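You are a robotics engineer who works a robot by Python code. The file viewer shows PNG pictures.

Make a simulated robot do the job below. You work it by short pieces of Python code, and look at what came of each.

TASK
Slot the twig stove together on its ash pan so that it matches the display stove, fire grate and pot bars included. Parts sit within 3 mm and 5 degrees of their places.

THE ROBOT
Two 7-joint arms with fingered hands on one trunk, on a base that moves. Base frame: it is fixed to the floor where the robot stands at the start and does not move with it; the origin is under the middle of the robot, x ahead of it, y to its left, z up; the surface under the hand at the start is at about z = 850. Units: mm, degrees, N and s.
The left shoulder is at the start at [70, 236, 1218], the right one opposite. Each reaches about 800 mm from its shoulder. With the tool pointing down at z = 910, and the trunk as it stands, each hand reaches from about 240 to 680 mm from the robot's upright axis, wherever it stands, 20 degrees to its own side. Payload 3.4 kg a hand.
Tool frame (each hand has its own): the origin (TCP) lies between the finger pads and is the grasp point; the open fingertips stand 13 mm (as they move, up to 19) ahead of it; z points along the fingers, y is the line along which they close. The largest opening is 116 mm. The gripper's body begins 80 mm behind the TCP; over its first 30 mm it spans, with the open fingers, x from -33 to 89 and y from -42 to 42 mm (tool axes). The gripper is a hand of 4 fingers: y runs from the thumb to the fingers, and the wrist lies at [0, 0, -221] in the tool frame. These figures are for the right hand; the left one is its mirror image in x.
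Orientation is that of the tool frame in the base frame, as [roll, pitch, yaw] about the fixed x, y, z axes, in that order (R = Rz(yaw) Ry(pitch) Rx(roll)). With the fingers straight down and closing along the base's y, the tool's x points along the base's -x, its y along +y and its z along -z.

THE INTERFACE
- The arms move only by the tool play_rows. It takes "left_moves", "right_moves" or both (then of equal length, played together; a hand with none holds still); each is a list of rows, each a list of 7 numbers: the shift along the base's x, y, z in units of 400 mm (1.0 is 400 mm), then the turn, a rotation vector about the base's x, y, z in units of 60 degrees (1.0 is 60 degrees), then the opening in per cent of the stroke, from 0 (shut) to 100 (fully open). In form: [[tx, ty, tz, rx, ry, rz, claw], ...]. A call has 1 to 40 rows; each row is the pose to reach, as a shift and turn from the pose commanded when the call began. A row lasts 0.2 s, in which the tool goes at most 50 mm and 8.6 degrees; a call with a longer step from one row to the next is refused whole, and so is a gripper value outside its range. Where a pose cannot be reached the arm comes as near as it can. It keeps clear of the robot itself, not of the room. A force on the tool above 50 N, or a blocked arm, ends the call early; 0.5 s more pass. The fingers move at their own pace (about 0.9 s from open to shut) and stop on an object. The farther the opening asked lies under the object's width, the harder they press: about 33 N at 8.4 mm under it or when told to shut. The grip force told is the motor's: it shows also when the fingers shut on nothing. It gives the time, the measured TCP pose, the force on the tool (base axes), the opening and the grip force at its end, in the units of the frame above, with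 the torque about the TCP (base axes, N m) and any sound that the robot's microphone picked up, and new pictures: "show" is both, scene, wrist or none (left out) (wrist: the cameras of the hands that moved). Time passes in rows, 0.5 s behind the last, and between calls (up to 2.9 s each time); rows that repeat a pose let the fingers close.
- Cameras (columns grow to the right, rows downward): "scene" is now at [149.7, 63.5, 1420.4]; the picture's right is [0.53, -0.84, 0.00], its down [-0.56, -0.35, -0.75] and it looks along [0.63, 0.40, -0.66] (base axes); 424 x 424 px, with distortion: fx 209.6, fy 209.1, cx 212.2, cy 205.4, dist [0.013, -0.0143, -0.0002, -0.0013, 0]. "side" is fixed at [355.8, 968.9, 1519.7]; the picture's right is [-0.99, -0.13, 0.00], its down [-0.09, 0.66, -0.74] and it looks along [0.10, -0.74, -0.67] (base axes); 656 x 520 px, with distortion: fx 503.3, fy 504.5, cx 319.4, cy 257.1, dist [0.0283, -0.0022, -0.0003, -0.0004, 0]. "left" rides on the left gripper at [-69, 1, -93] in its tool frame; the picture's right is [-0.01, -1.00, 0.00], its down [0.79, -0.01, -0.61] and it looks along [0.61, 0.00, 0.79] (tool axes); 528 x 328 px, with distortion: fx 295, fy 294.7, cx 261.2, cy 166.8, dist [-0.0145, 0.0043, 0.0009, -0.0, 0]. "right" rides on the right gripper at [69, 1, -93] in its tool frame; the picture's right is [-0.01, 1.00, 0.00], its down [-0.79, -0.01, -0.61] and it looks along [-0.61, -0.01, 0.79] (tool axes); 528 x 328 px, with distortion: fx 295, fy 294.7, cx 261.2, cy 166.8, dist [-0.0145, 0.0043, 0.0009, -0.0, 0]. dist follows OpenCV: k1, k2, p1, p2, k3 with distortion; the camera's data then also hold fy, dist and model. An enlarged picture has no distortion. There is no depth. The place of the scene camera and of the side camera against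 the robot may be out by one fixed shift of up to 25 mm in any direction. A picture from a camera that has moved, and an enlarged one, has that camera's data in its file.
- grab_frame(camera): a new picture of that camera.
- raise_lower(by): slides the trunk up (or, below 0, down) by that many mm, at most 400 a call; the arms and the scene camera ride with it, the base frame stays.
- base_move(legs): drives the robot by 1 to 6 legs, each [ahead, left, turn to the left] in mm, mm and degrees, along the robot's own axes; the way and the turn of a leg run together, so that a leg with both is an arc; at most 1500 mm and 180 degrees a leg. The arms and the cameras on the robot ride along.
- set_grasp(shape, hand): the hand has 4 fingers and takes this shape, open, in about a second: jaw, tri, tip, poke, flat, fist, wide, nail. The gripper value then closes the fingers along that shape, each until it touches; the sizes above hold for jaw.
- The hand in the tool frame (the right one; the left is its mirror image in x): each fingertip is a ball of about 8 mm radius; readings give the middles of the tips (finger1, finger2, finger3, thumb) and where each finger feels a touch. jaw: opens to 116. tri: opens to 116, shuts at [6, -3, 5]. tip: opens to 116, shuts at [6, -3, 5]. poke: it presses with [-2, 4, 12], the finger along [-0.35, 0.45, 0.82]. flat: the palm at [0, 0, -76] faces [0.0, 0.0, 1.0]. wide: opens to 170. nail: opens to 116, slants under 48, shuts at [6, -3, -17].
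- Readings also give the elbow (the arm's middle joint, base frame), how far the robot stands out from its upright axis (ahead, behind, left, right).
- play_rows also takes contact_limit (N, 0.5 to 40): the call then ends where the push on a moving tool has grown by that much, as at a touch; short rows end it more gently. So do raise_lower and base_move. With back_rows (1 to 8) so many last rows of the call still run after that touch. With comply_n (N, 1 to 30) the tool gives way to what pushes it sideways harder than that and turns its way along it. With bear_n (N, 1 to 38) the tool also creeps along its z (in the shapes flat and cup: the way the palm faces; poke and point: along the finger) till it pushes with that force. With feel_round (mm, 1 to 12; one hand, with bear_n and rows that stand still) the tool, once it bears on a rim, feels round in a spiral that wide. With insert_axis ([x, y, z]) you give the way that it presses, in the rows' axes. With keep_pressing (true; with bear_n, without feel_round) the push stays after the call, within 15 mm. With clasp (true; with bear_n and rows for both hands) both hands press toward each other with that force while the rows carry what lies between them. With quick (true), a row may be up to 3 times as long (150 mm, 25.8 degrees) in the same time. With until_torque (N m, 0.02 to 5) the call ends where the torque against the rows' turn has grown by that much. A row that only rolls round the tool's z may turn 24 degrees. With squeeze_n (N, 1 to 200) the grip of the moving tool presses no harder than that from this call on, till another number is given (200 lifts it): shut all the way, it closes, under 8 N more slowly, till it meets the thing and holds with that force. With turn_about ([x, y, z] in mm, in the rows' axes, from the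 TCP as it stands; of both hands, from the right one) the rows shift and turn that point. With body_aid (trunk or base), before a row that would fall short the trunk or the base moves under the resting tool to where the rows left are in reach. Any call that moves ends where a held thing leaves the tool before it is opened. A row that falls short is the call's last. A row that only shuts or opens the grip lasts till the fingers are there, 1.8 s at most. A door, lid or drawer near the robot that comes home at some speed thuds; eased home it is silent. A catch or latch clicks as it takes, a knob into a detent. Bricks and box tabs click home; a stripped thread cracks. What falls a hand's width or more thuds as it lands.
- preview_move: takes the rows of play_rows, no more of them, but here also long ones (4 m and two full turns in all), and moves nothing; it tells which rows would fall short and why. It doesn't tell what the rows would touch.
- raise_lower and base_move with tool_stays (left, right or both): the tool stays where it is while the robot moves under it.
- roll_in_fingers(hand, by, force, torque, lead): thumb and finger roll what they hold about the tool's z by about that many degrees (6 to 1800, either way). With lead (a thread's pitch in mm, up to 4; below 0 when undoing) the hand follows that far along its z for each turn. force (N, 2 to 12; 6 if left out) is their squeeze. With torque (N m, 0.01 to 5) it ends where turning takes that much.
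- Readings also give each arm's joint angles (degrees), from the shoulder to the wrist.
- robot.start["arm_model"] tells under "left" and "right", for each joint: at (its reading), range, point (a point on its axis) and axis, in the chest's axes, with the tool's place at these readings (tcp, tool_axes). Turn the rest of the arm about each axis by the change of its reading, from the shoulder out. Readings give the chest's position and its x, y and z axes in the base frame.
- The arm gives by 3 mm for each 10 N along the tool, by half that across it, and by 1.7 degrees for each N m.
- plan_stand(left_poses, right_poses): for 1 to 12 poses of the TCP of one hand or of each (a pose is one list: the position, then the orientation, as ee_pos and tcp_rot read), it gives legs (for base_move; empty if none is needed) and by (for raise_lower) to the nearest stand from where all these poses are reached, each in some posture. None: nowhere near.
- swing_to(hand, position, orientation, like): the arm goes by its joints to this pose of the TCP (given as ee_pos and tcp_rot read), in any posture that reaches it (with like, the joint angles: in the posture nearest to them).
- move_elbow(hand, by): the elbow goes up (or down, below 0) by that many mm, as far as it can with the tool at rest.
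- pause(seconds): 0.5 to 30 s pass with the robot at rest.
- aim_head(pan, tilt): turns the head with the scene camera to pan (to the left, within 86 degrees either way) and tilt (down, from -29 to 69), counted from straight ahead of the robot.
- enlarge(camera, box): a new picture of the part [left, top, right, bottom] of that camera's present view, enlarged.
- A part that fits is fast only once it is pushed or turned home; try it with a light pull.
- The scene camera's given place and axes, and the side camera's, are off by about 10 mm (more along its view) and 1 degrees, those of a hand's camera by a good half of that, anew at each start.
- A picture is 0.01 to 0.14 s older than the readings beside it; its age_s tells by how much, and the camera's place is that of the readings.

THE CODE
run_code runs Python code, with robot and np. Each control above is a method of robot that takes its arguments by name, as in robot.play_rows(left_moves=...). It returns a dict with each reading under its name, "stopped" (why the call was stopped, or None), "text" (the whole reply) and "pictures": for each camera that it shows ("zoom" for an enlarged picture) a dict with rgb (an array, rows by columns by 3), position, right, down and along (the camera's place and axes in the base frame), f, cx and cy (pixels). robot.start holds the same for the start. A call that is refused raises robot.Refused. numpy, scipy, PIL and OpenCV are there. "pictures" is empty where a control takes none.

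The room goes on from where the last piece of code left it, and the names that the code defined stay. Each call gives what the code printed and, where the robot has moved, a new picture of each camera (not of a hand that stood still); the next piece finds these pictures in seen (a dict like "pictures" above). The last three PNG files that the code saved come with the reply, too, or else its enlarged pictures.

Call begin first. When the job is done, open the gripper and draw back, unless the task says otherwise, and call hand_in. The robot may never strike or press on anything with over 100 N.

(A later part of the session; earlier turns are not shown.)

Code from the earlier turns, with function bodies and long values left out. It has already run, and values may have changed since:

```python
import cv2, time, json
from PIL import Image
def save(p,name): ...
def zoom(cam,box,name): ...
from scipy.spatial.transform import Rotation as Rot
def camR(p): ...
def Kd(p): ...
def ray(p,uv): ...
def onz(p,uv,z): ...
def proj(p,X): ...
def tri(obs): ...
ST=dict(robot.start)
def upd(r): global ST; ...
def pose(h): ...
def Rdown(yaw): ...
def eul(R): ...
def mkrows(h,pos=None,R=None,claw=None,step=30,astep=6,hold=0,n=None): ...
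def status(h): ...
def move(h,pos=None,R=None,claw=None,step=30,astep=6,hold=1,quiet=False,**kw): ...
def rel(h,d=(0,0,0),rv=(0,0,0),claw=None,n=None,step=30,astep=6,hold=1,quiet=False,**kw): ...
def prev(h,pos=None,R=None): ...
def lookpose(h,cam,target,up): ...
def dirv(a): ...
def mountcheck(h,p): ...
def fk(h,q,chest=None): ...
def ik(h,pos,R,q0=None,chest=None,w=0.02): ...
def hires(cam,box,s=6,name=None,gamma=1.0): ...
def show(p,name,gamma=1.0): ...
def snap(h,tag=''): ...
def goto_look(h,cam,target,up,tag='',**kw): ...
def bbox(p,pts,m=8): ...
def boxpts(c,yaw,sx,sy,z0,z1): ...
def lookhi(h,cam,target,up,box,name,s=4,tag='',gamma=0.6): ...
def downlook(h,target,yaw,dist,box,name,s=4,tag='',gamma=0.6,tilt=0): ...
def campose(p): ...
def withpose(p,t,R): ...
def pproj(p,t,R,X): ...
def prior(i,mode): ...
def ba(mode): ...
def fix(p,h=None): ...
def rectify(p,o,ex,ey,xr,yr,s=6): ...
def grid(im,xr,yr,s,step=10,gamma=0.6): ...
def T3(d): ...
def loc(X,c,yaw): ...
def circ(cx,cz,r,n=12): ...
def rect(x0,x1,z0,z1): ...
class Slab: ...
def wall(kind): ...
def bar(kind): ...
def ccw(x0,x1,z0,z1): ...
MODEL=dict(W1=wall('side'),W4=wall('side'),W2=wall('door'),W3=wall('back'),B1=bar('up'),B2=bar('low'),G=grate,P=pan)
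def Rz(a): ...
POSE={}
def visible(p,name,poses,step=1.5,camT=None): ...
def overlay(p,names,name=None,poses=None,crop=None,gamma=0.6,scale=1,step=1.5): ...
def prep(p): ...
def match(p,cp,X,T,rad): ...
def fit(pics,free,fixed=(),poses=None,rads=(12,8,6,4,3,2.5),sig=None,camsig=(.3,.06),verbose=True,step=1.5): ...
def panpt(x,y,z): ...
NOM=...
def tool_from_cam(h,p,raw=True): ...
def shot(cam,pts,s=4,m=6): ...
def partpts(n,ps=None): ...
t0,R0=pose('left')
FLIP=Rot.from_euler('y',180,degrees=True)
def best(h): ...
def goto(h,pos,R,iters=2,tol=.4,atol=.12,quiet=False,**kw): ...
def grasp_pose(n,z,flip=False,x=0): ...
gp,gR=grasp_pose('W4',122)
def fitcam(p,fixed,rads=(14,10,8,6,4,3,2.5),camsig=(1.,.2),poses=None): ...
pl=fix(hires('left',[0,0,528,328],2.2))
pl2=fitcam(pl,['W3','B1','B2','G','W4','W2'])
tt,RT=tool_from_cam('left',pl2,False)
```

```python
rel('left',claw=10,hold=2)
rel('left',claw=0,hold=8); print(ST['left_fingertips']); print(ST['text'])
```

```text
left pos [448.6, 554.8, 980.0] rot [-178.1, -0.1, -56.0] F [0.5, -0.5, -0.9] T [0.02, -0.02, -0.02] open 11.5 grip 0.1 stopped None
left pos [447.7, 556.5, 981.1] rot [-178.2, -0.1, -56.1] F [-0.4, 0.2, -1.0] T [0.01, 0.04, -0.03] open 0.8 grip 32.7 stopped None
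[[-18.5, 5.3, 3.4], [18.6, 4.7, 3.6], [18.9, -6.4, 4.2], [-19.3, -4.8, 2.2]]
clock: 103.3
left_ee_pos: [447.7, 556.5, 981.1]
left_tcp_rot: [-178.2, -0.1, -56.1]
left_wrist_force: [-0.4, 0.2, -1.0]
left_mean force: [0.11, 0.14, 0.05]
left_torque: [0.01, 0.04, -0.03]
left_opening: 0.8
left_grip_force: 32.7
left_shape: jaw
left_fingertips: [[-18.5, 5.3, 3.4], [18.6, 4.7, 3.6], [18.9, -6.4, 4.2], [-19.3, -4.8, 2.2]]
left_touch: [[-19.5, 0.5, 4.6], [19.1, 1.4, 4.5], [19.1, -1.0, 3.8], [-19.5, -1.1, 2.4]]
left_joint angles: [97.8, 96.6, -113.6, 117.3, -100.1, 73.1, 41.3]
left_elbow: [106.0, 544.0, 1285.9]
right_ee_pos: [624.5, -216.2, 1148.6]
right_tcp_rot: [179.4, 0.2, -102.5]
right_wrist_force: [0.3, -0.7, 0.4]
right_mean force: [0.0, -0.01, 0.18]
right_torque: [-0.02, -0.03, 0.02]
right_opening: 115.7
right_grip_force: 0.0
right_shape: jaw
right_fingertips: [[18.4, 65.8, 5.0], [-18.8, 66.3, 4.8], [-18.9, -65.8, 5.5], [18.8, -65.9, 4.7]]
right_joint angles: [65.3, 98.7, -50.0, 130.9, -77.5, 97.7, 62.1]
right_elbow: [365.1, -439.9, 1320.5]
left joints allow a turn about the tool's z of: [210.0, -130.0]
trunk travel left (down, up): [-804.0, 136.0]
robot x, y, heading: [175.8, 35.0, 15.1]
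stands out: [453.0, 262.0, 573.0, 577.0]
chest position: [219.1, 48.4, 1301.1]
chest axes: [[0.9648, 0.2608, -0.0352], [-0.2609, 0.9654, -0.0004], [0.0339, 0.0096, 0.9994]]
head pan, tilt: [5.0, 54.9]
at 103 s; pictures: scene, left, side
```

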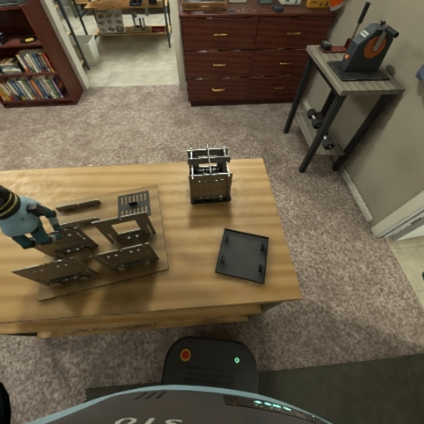

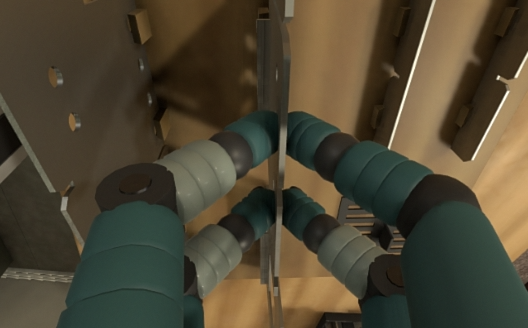

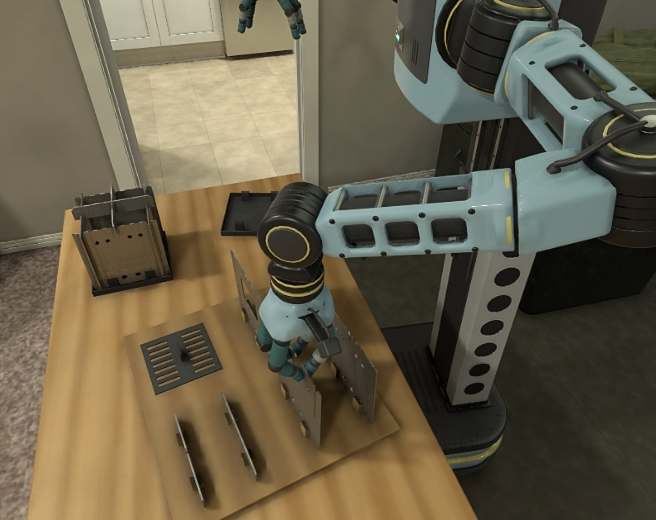

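```python
up=POSE['W4'][1].apply([0,0,1])
rel('left',up*30,step=5,hold=3,contact_limit=10); print(ST['left_mean force'],ST['left_fingertips'],ST.get('left_touch'))
if not ST['stopped']:
    rel('left',[0,0,125],step=20,hold=4); print(ST['left_mean force'],ST['left_fingertips'],ST.get('left_touch'))
```

```text
left pos [448.4, 554.5, 1010.8] rot [-178.2, 0.0, -56.0] F [0.1, -0.2, -3.0] T [-0.03, -0.01, 0.0] open 1.3 grip 32.7 stopped None
[-0.09, 0.05, -2.19] [[-18.5, 5.3, 3.4], [18.6, 4.7, 3.6], [18.9, -6.4, 4.2], [-19.3, -4.8, 2.2]] [[-18.8, 0.9, 4.1], [19.7, 1.8, 4.0], [18.9, -1.5, 3.8], [-19.3, -1.9, 2.2]]
left pos [447.8, 554.0, 1135.7] rot [-178.0, -0.2, -56.2] F [0.0, 0.3, -3.0] T [-0.04, 0.01, -0.01] open 1.4 grip 33.2 stopped None
[-0.06, -0.09, -2.04] [[-19.3, 4.6, 3.5], [18.6, 4.7, 3.6], [18.9, -6.4, 4.2], [-19.3, -4.8, 2.2]] [[-18.7, 1.7, 3.8], [18.9, 0.7, 3.8], [19.0, -0.9, 3.5], [-18.7, -1.3, 2.4]]
at 108 s; pictures: scene, left, side
```

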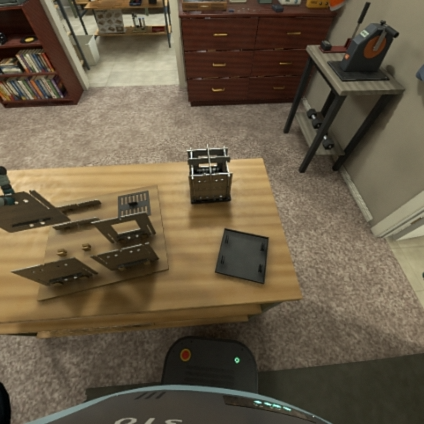

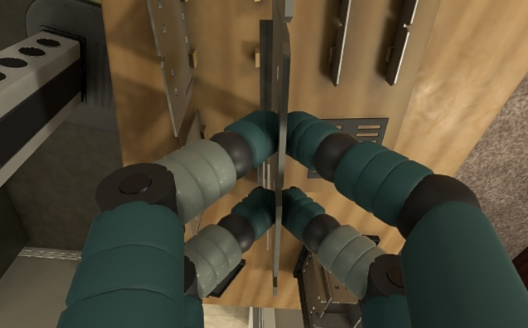

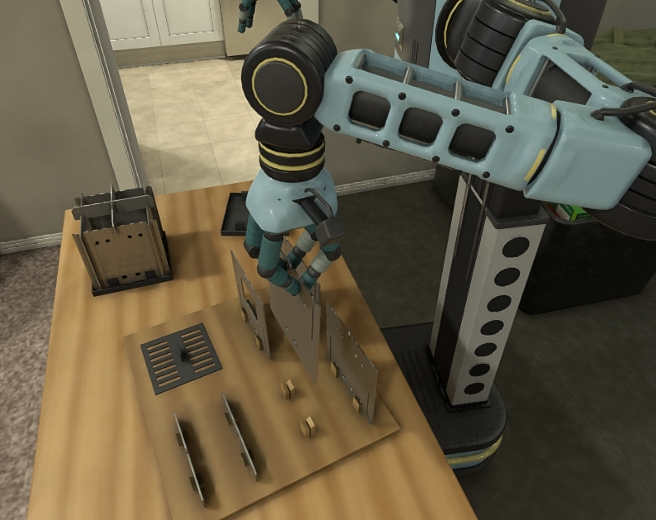

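```python
def panR(): return Rz(POSE['P'][1].as_euler('ZYX',degrees=True)[0])
move('left',[560,290,1140],Rdown(65),step=25,astep=5); print(ST['left_joint angles'])
move('left',panpt(0,-55,285),Rdown(6.9),step=25,astep=5); print(ST['left_joint angles'],ST['left_elbow'])
move('left',panpt(0,-55,190),Rdown(6.9),step=20,hold=3)
prev('right',[660,-160,1010],Rdown(105)*Rot.from_euler('y',0,degrees=True));
```

```text
left pos [559.5, 290.1, 1139.3] rot [-179.9, 0.0, -115.1] F [0.1, -0.4, -2.0] T [0.0, 0.01, 0.0] open 1.4 grip 33.2 stopped None
[108.2, 48.7, -95.8, 120.1, -77.6, 90.2, 30.6]
left pos [620.8, 30.2, 1136.3] rot [179.9, -0.1, -173.1] F [0.7, 0.4, -2.2] T [-0.04, -0.02, 0.01] open 1.3 grip 32.8 stopped None
[103.2, -5.9, -90.6, 80.2, -78.8, 90.2, -12.2] [447.6, 294.6, 1358.6]
left pos [623.0, 27.7, 1041.2] rot [-180.0, 0.2, -173.3] F [0.7, 0.2, -2.9] T [0.0, -0.03, 0.01] open 1.3 grip 33.2 stopped None
every row is in reach
right fingertips at the last pose, as now bent (base frame): [[601.0, -193.0, 1006.0], [591.0, -156.0, 1006.0], [718.0, -122.0, 1006.0], [728.0, -159.0, 1006.0]]
at 117 s; pictures: scene, left, side
```

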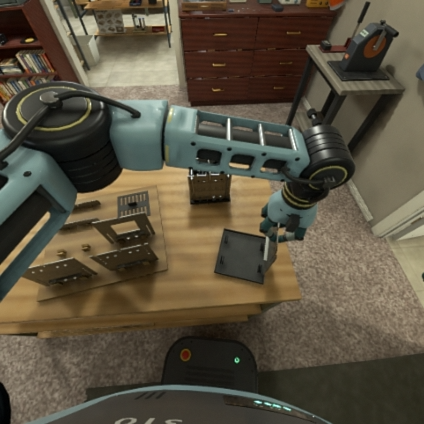

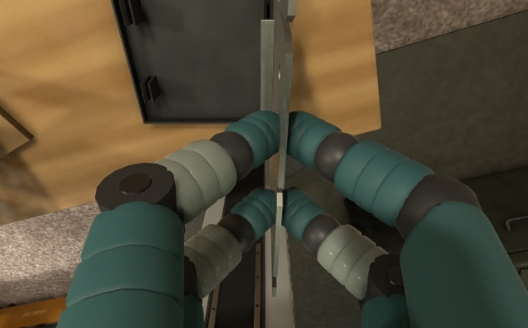

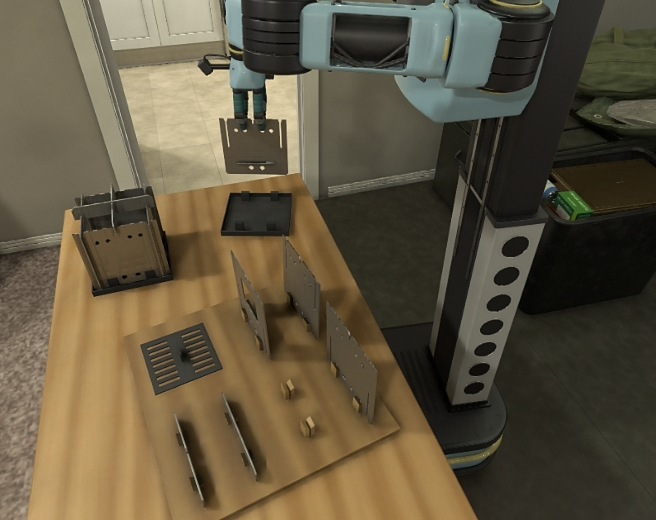

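```python
def obspose(target,yaw,dist,tilt,h='right'):
    R=Rdown(yaw)*Rot.from_euler('y',tilt,degrees=True);a=(R*NOM[h][1]).apply([0,0,1]);cam=np.array(target)-a*dist
    return cam-R.apply(NOM[h][0]),R
op,oR=obspose(panpt(0,-40,65),80,320,-22);print(op)
t=prev('right',op,oR)
if t['text'].startswith('every'): move('right',op,oR,hold=3);print(ST['right_joint angles'])
HELD={}
def sethold(n,z=121,flip=False): # part pose in the tool frame
    R=FLIP.inv()*(Rz(180) if flip else Rot.identity());HELD[n]=(R.apply([0,0,-z]),R)
def predict(n,h='left'):
    t,R=best(h);POSE[n]=(t+R.apply(HELD[n][0]),R*HELD[n][1])
sethold('W4',121);predict('W4')
pts=np.vstack([partpts('W4'),partpts('P')])
pics=[shot('side',pts,6),shot('right',pts,3.5),shot('scene',pts,6),shot('left',pts,2.5)]
def sheet(pics,names,name='a.png',H=640,step=3,poses=None):
    ims=[overlay(p,names,None,step=step,crop=True,poses=poses) for p in pics];ims=[cv2.resize(i,None,fx=min(1,H/i.shape[0]),fy=min(1,H/i.shape[0]),interpolation=cv2.INTER_AREA) for i in ims]
    Hm=max(i.shape[0] for i in ims);Image.fromarray(np.hstack([np.pad(i,((0,Hm-i.shape[0]),(0,4),(0,0))) for i in ims])).save(name)
sheet(pics,['W4','P'])
```

```text
[ 587.62 -130.19 1018.87]
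every row is in reach
right fingertips at the last pose, as now bent (base frame): [[519.0, -132.0, 1008.0], [525.0, -97.0, 1022.0], [655.0, -120.0, 1023.0], [649.0, -155.0, 1008.0]]
right pos [586.9, -128.5, 1019.1] rot [-179.9, 22.1, -100.0] F [0.3, -0.1, 0.2] T [-0.01, -0.02, -0.01] open 115.7 grip 0.1 stopped None
[49.1, 105.1, -69.3, 143.3, -90.3, 49.0, 61.7]
at 120 s; pictures: scene, right, side, a.png
```

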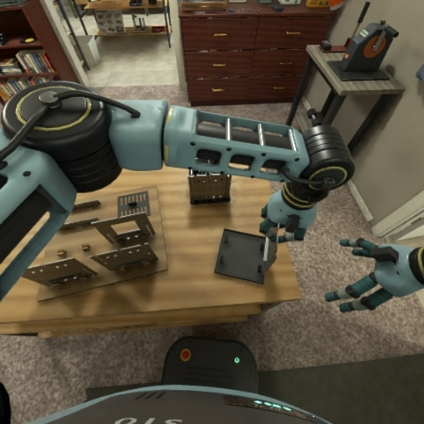

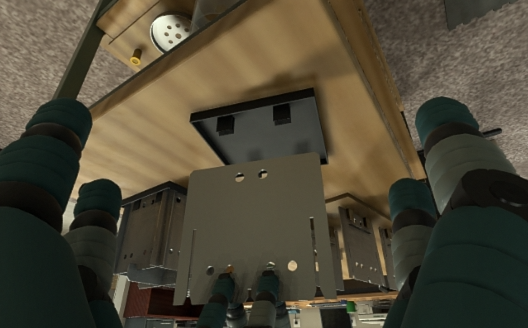

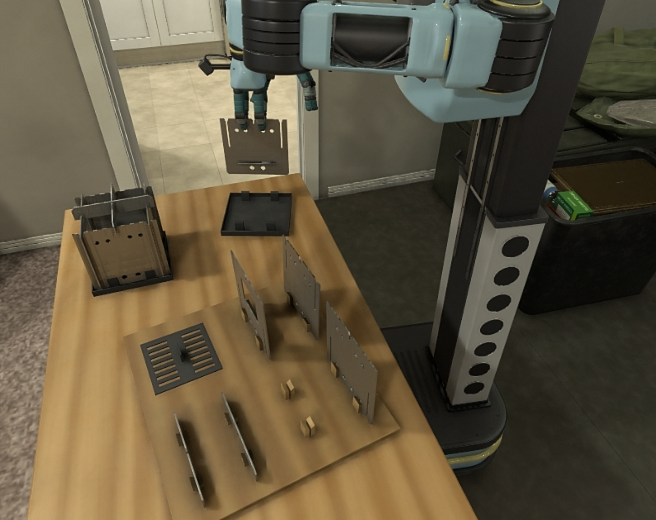

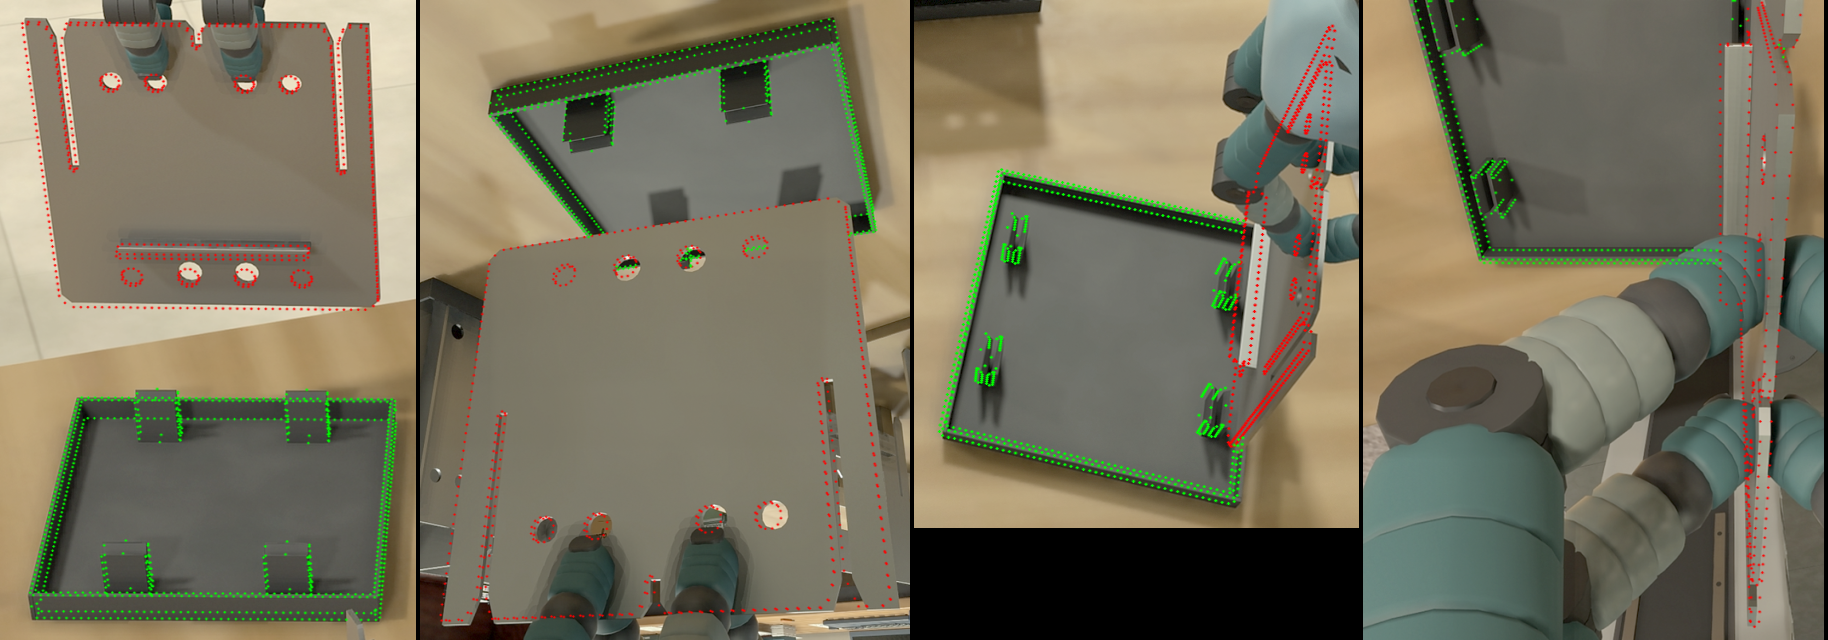

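```python
for w in('W1','W4'):
    s=MODEL[w][0];hs=[h for h in s.polys[1:] if not(h[:,1].mean()<30 and abs(h[:,0].mean())>20)];MODEL[w][0]=Slab(s.polys[0],hs)
def inpan(n,ps=None):
    t,R=ps or POSE[n];Rp=panR();return Rp.inv().apply(t-POSE['P'][0]),(Rp.inv()*R)
def rep(n,ps=None):
    t,R=inpan(n,ps);s='%s in pan: base %s ypr %s'%(n,t,R.as_euler('ZYX',degrees=True))
    if n[0]=='W': s+=' top %s'%(t+R.apply([0,0,130]))
    print(s)
rep('W4')
p1=[fitcam(p,['P'],rads=(8,6,4,3,2.5),camsig=cs) for p,cs in zip(pics,[(.3,.03),(.7,.15),(2,.2),(.7,.15)])]
ps,p2=fit(p1[:3],['W4'],['P'],rads=(8,6,4,3,2.5),camsig=(.5,.1));rep('W4',ps['W4'])
ps,p3=fit(p2+p1[3:],['W4'],['P'],poses=ps,rads=(5,4,3,2.5),camsig=(.5,.1));rep('W4',ps['W4'])
sheet(p3,['W4','P'],poses=ps)
```

```text
W4 in pan: base [  1.53 -55.71  69.01] ypr [-0.29 -0.13  0.11] top [  1.22 -55.96 199.01]
fitcam side [-0.03 -0.33 -0.07 -0.    0.01 -0.02] n 1438 med 0.65
fitcam right [ 0.67  0.62 -0.44 -0.04  0.02  0.12] n 921 med 0.46
fitcam scene [ 1.37  0.06 -2.03 -0.01 -0.05 -0.08] n 971 med 0.58
fitcam left [-0.51 -0.44  0.19 -0.12  0.15  0.04] n 452 med 0.18
s0:W4 n949 0.51 | s0:P n1448 0.65 | r1:W4 n768 0.36 | r1:P n910 0.43 | s2:W4 n484 0.37 | s2:P n976 0.51
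W4 [621.72  26.03 920.47] ypr [ 6.89 -0.33 -0.23] d [-1.57 -2.06  0.73 -0.34 -0.2   0.25] sd [0.07 0.11 0.09 0.08 0.05 0.1 ]
W4 in pan: base [  0.17 -58.15  69.73] ypr [-0.04 -0.33 -0.23] top [ -0.58 -57.63 199.73]
s0:W4 n958 0.50 | s0:P n1445 0.65 | r1:W4 n768 0.40 | r1:P n911 0.46 | s2:W4 n487 0.52 | s2:P n976 0.50 | l3:W4 n268 0.99 | l3:P n465 0.21
W4 [621.7   26.28 920.6 ] ypr [ 6.94 -0.31 -0.11] d [0.04 0.12 0.12 0.11 0.02 0.05] sd [0.07 0.1  0.09 0.07 0.05 0.07]
W4 in pan: base [  0.19 -57.9   69.86] ypr [ 0.01 -0.31 -0.11] top [ -0.52 -57.64 199.86]
at 120 s; pictures: a.png
```

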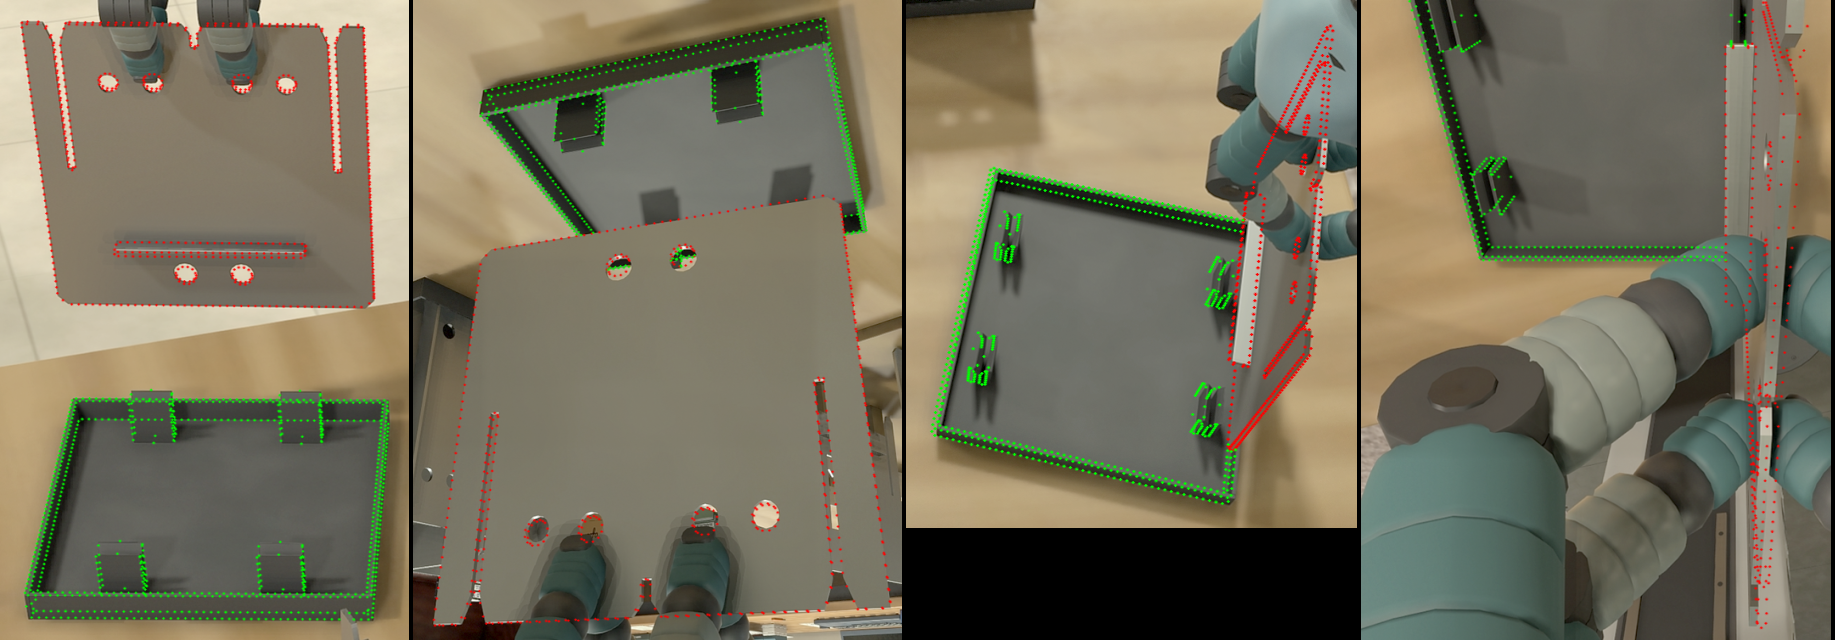

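```python
POSE.update(ps);POSE['W4']=(POSE['W4'][0]+panR().apply([0,.4,0]),POSE['W4'][1])
def servo(n,tp,tR,h='left',**kw):
    t,R=POSE[n];t2=POSE['P'][0]+panR().apply(tp);R2=panR()*tR;dR=R2*R.inv()
    tool=t+R.apply(HELD[n][1].inv().apply(-HELD[n][0]));tool2=t2+dR.apply(tool-t)
    print('shift',tool2-tool,'turn',dR.as_rotvec(degrees=True))
    kw.setdefault('hold',3);kw.setdefault('step',8);kw.setdefault('astep',3)
    r=rel(h,tool2-tool,dR.as_rotvec(degrees=True),**kw);print('meanF',ST.get(h+'_mean force'))
    if not r['stopped']: POSE[n]=(t2,R2)
    else: predict(n,h)
    return r
CS={'side':(.3,.03),'right':(.7,.15),'scene':(2,.2),'left':(.7,.15)}
ZS={'side':6,'right':3.5,'scene':6,'left':2.5}
def measure(free,fixed=('P',),cams=('side','right','scene','left'),rads=(7,5,4,3,2.5),name='a.png',commit=True,sig=None,H=560,usecams=None):
    global LAST
    pts=np.vstack([partpts(n) for n in list(free)+list(fixed)])
    pics=[shot(c,pts,ZS[c]) for c in cams]
    import io,contextlib
    with contextlib.redirect_stdout(io.StringIO()):
        p1=[fitcam(p,fixed,rads=(8,6,4,3,2.5),camsig=CS[p['cam']]) for p in pics]
    ps,p2=fit(p1,free,fixed,rads=rads,camsig=(.5,.1),sig=sig)
    for n in free: rep(n,ps[n])
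    if commit: POSE.update(ps)
    LAST=p2
    if name: sheet(p2,list(free)+list(fixed),name,poses=ps,H=H)
    return ps
servo('W4',[0,-55,31],Rot.identity(),contact_limit=3)
measure(['W4']);
```

```text
shift [  0.19   2.3  -38.86] turn [ 0.08  0.32 -0.01]
left pos [621.4, 30.2, 1001.8] rot [179.9, -0.1, -173.0] F [-0.1, 0.4, -2.2] T [0.0, 0.0, -0.02] open 0.5 grip 33.0 stopped None
meanF [0.05, -0.21, -2.9]
s0:W4 n968 0.49 | s0:P n1332 0.61 | r1:W4 n785 0.45 | r1:P n771 0.52 | s2:W4 n485 0.61 | s2:P n839 0.47 | l3:W4 n283 0.81 | l3:P n445 0.25
W4 [621.36  29.02 881.63] ypr [ 7.06 -0.03  0.07] d [ 0.14 -0.22 -0.1   0.07 -0.03  0.13] sd [0.06 0.09 0.09 0.06 0.05 0.07]
W4 in pan: base [  0.17 -55.14  30.9 ] ypr [ 0.13 -0.03  0.07] top [  0.1  -55.31 160.9 ]
at 122 s; pictures: scene, left, side, a.png
```

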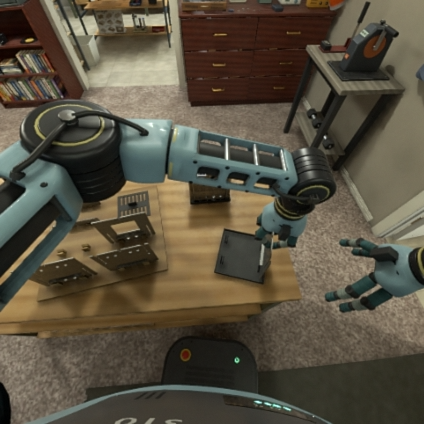

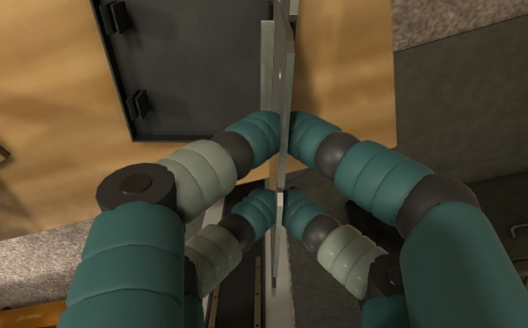

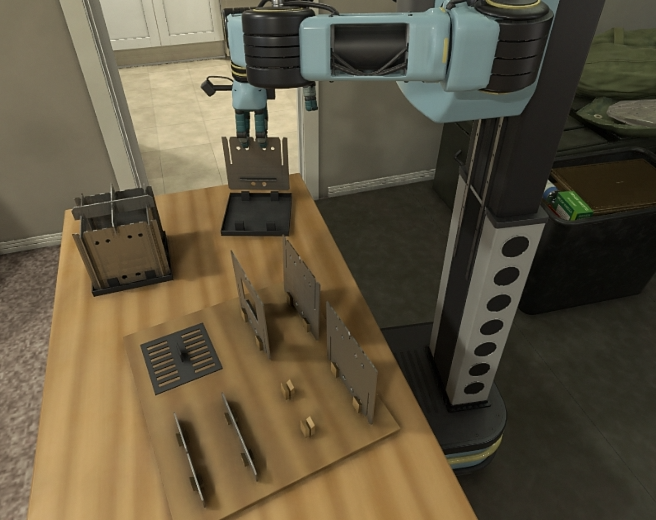

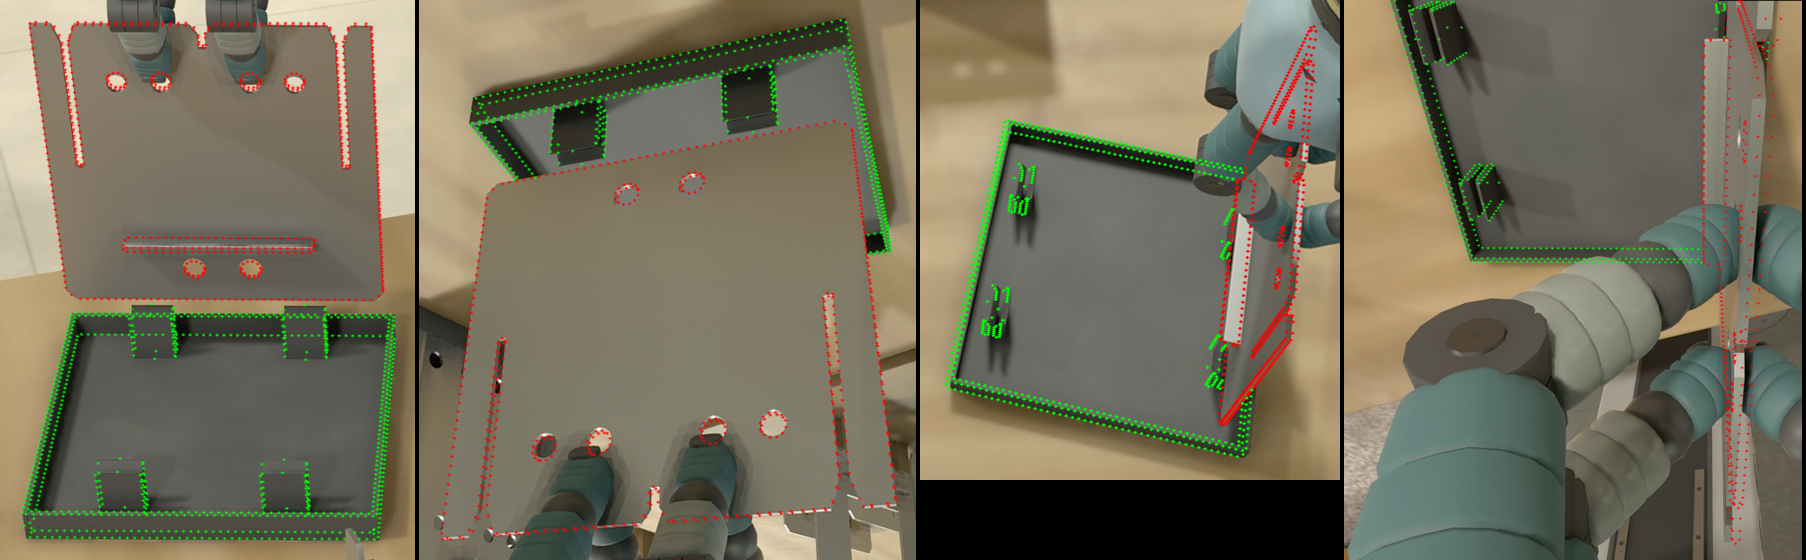

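```python
r=servo('W4',[0,-55,12],Rot.identity(),contact_limit=3,step=2)
if not r['stopped']:
    r=servo('W4',[0,-55,3.5],Rot.identity(),contact_limit=3,step=1.5)
measure(['W4'],cams=('side','right','scene'));
```

```text
shift [ -0.14   0.28 -18.9 ] turn [-0.08  0.02 -0.13]
left pos [621.1, 30.7, 982.4] rot [-179.8, -0.2, -173.2] F [-0.9, -1.2, -0.9] T [0.0, 0.0, 0.07] open 0.4 grip 32.9 stopped None
meanF [0.05, 0.2, -2.08]
shift [ 0.   0.  -8.5] turn [0. 0. 0.]
left pos [621.0, 31.0, 975.9] rot [-179.8, -0.2, -173.2] F [-0.3, -0.2, -2.3] T [-0.05, 0.02, 0.09] open 0.4 grip 32.8 stopped None
meanF [-0.06, -0.48, -1.77]
s0:W4 n873 0.49 | s0:P n1023 0.73 | r1:W4 n733 0.38 | r1:P n674 0.69 | s2:W4 n464 0.41 | s2:P n746 0.47
W4 [621.02  27.82 854.48] ypr [ 7.28  0.15 -0.72] d [-0.15 -0.47  0.23 -0.72  0.14  0.34] sd [0.07 0.12 0.12 0.1  0.06 0.11]
W4 in pan: base [ -0.31 -56.29   3.74] ypr [ 0.34  0.15 -0.72] top [  0.01 -54.66 133.73]
at 127 s; pictures: scene, left, side, a.png
```

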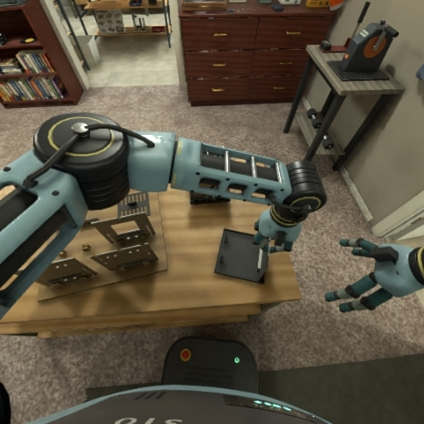

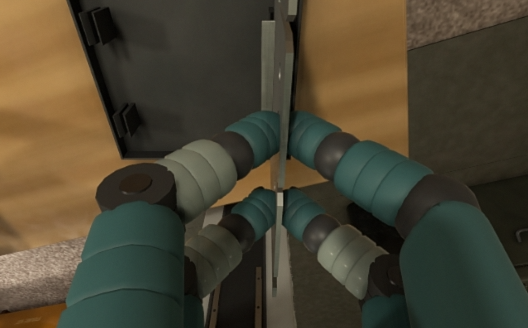

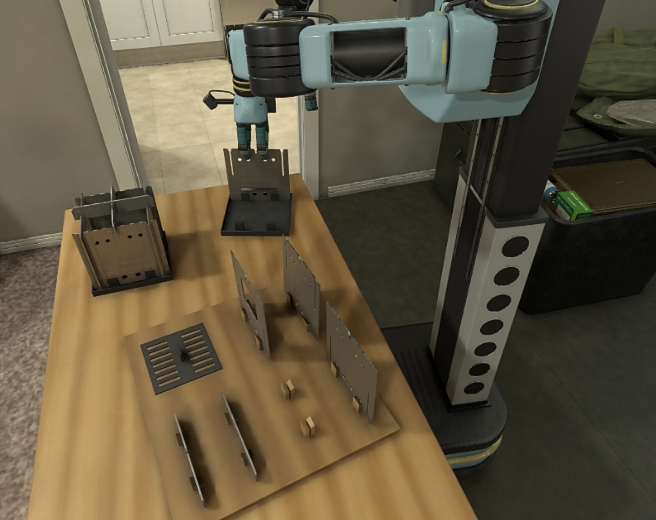

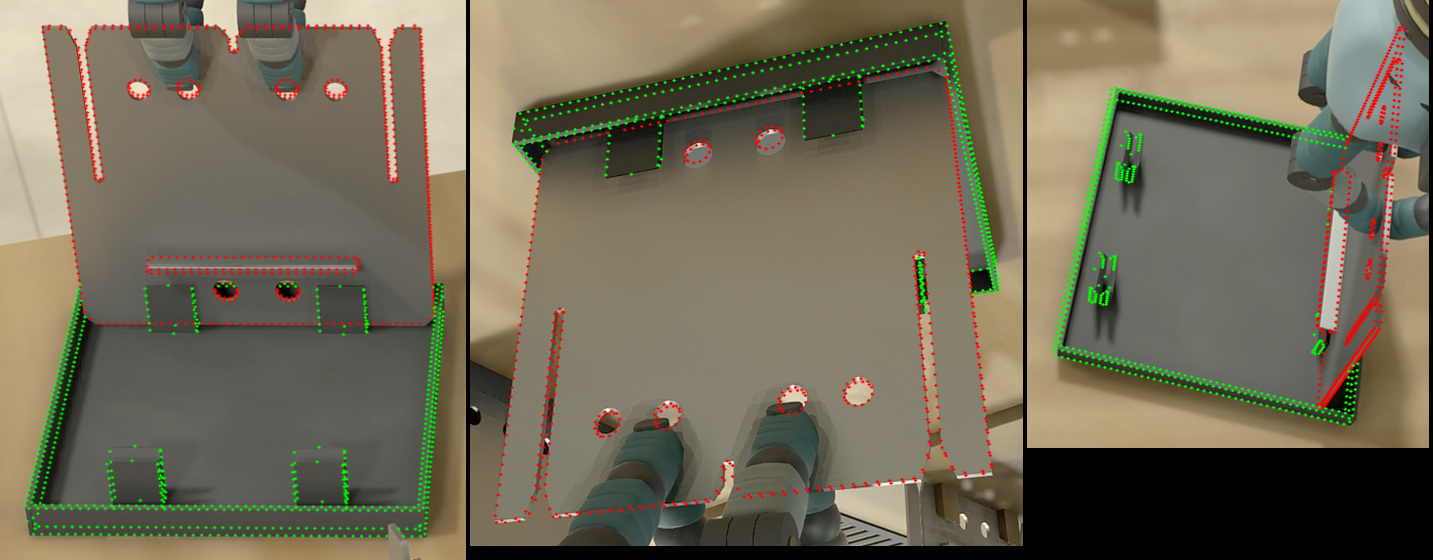

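```python
r=rel('left',panR().apply([0.2,-0.5,0]),(0,0,-0.2),n=2,hold=4);print(ST['left_mean force'])
r=rel('left',[0,0,-3],n=6,hold=4,contact_limit=3);print(ST.get('left_mean force'))
r=upd(robot.pause(seconds=1));print(r['left_wrist_force'],r.get('left_mean force'),r['left_torque'])
POSE['W4']=(panpt(0,-55,2),panR())
measure(['W4'],cams=('side','right','scene','left'));
```

```text
left pos [621.3, 29.8, 975.0] rot [-179.8, -0.1, -173.2] F [0.6, 0.3, -2.5] T [0.0, 0.01, 0.08] open 0.4 grip 32.4 stopped None
[0.09, -0.26, -2.08]
left pos [622.6, 29.3, 974.2] rot [-179.9, -0.1, -173.2] F [-0.6, 0.2, -1.3] T [-0.01, -0.01, 0.07] open 0.5 grip 32.6 stopped stopped in row 7 (left hand): the force on the tool changed by as much as was asked; the commanded pose now lies on the row's line, as far along as the tool got
[0.09, -0.26, -2.08]
[-0.3, -0.6, -1.6] [-0.46, -0.34, -2.19] [0.01, 0.05, 0.09]
s0:W4 n874 0.55 | s0:P n1029 0.59 | r1:W4 n711 0.31 | r1:P n722 0.82 | s2:W4 n452 0.42 | s2:P n833 0.33 | l3:W4 n395 0.50 | l3:P n492 0.34
W4 [621.52  28.71 853.27] ypr [ 6.56  0.05 -0.31] d [ 0.36 -0.11  0.53 -0.31  0.05 -0.37] sd [0.06 0.08 0.11 0.06 0.06 0.06]
W4 in pan: base [  0.3  -55.46   2.53] ypr [-0.37  0.05 -0.31] top [  0.43 -54.75 132.53]
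at 131 s; pictures: scene, side, a.png
```

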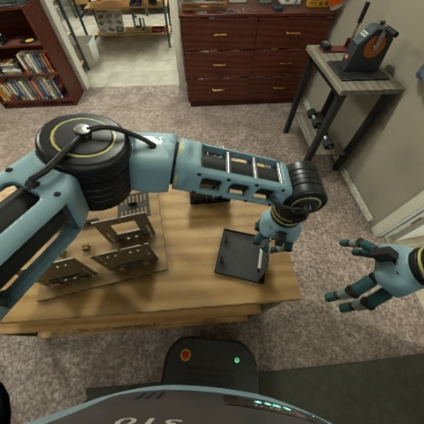

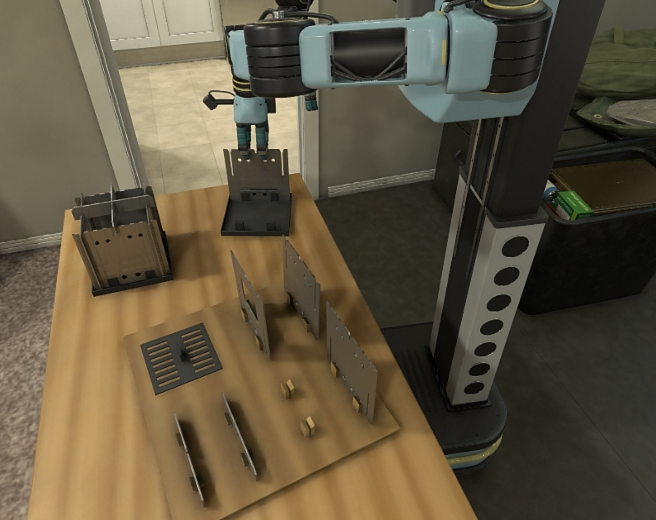

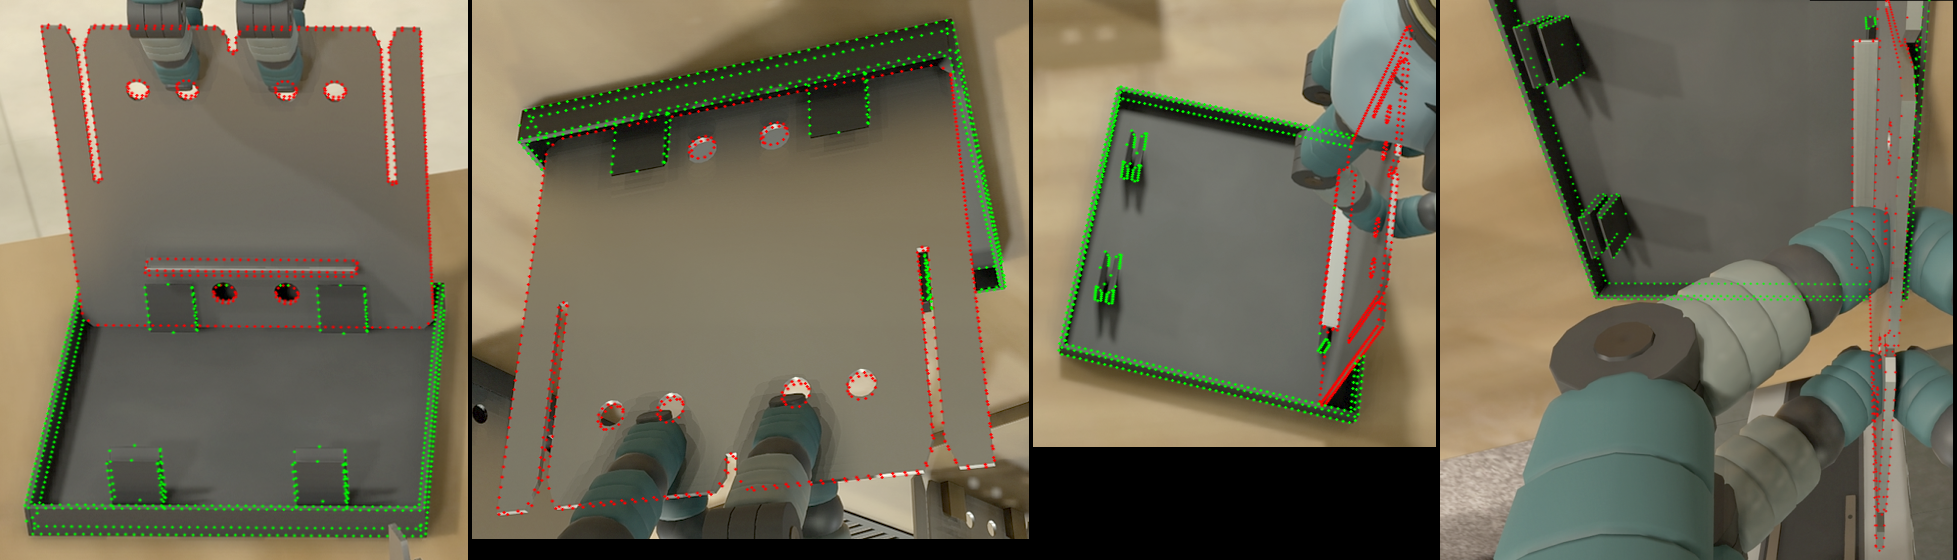

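```python
r=rel('left',[0,0,-0.5],n=1,hold=3);print(ST.get('left_mean force'))
rel('left',claw=12,hold=4)
rel('left',claw=30,hold=3)
rel('left',[0,0,60],step=10,hold=3,contact_limit=4)
POSE['W4']=(panpt(0,-55.3,2),panR()*Rot.from_euler('x',-1,degrees=True))
measure(['W4'],cams=('side','right','scene','left'),rads=(12,10,7,5,4,3,2.5));
```

```text
left pos [622.6, 29.4, 974.2] rot [-179.9, -0.1, -173.2] F [-0.5, 0.4, -1.9] T [0.04, 0.03, 0.08] open 0.5 grip 33.1 stopped None
[-0.55, -0.36, -1.61]
left pos [622.4, 29.7, 973.8] rot [-179.9, -0.1, -173.2] F [0.2, 0.5, 0.1] T [0.02, -0.02, 0.01] open 13.6 grip 0.0 stopped None
left pos [622.4, 29.7, 973.8] rot [-179.9, -0.1, -173.2] F [-0.3, -0.6, -0.4] T [-0.02, 0.0, -0.01] open 34.1 grip 0.0 stopped None
left pos [621.7, 30.2, 1034.2] rot [-179.9, -0.2, -173.0] F [-1.4, 0.2, -0.8] T [0.04, 0.04, 0.02] open 34.1 grip 0.1 stopped None
s0:W4 n920 0.43 | s0:P n1026 0.61 | r1:W4 n781 0.35 | r1:P n648 0.73 | s2:W4 n654 0.39 | s2:P n924 0.43 | l3:W4 n401 0.33 | l3:P n482 0.70
W4 [621.63  27.7  853.03] ypr [ 7.03 -0.03 -2.18] d [ 0.26  0.16  0.26 -1.18 -0.03  0.1 ] sd [0.07 0.09 0.1  0.06 0.06 0.07]
W4 in pan: base [  0.29 -56.48   2.29] ypr [ 0.1  -0.03 -2.18] top [  0.23 -51.52 132.2 ]
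at 138 s; pictures: scene, left, side, a.png
```

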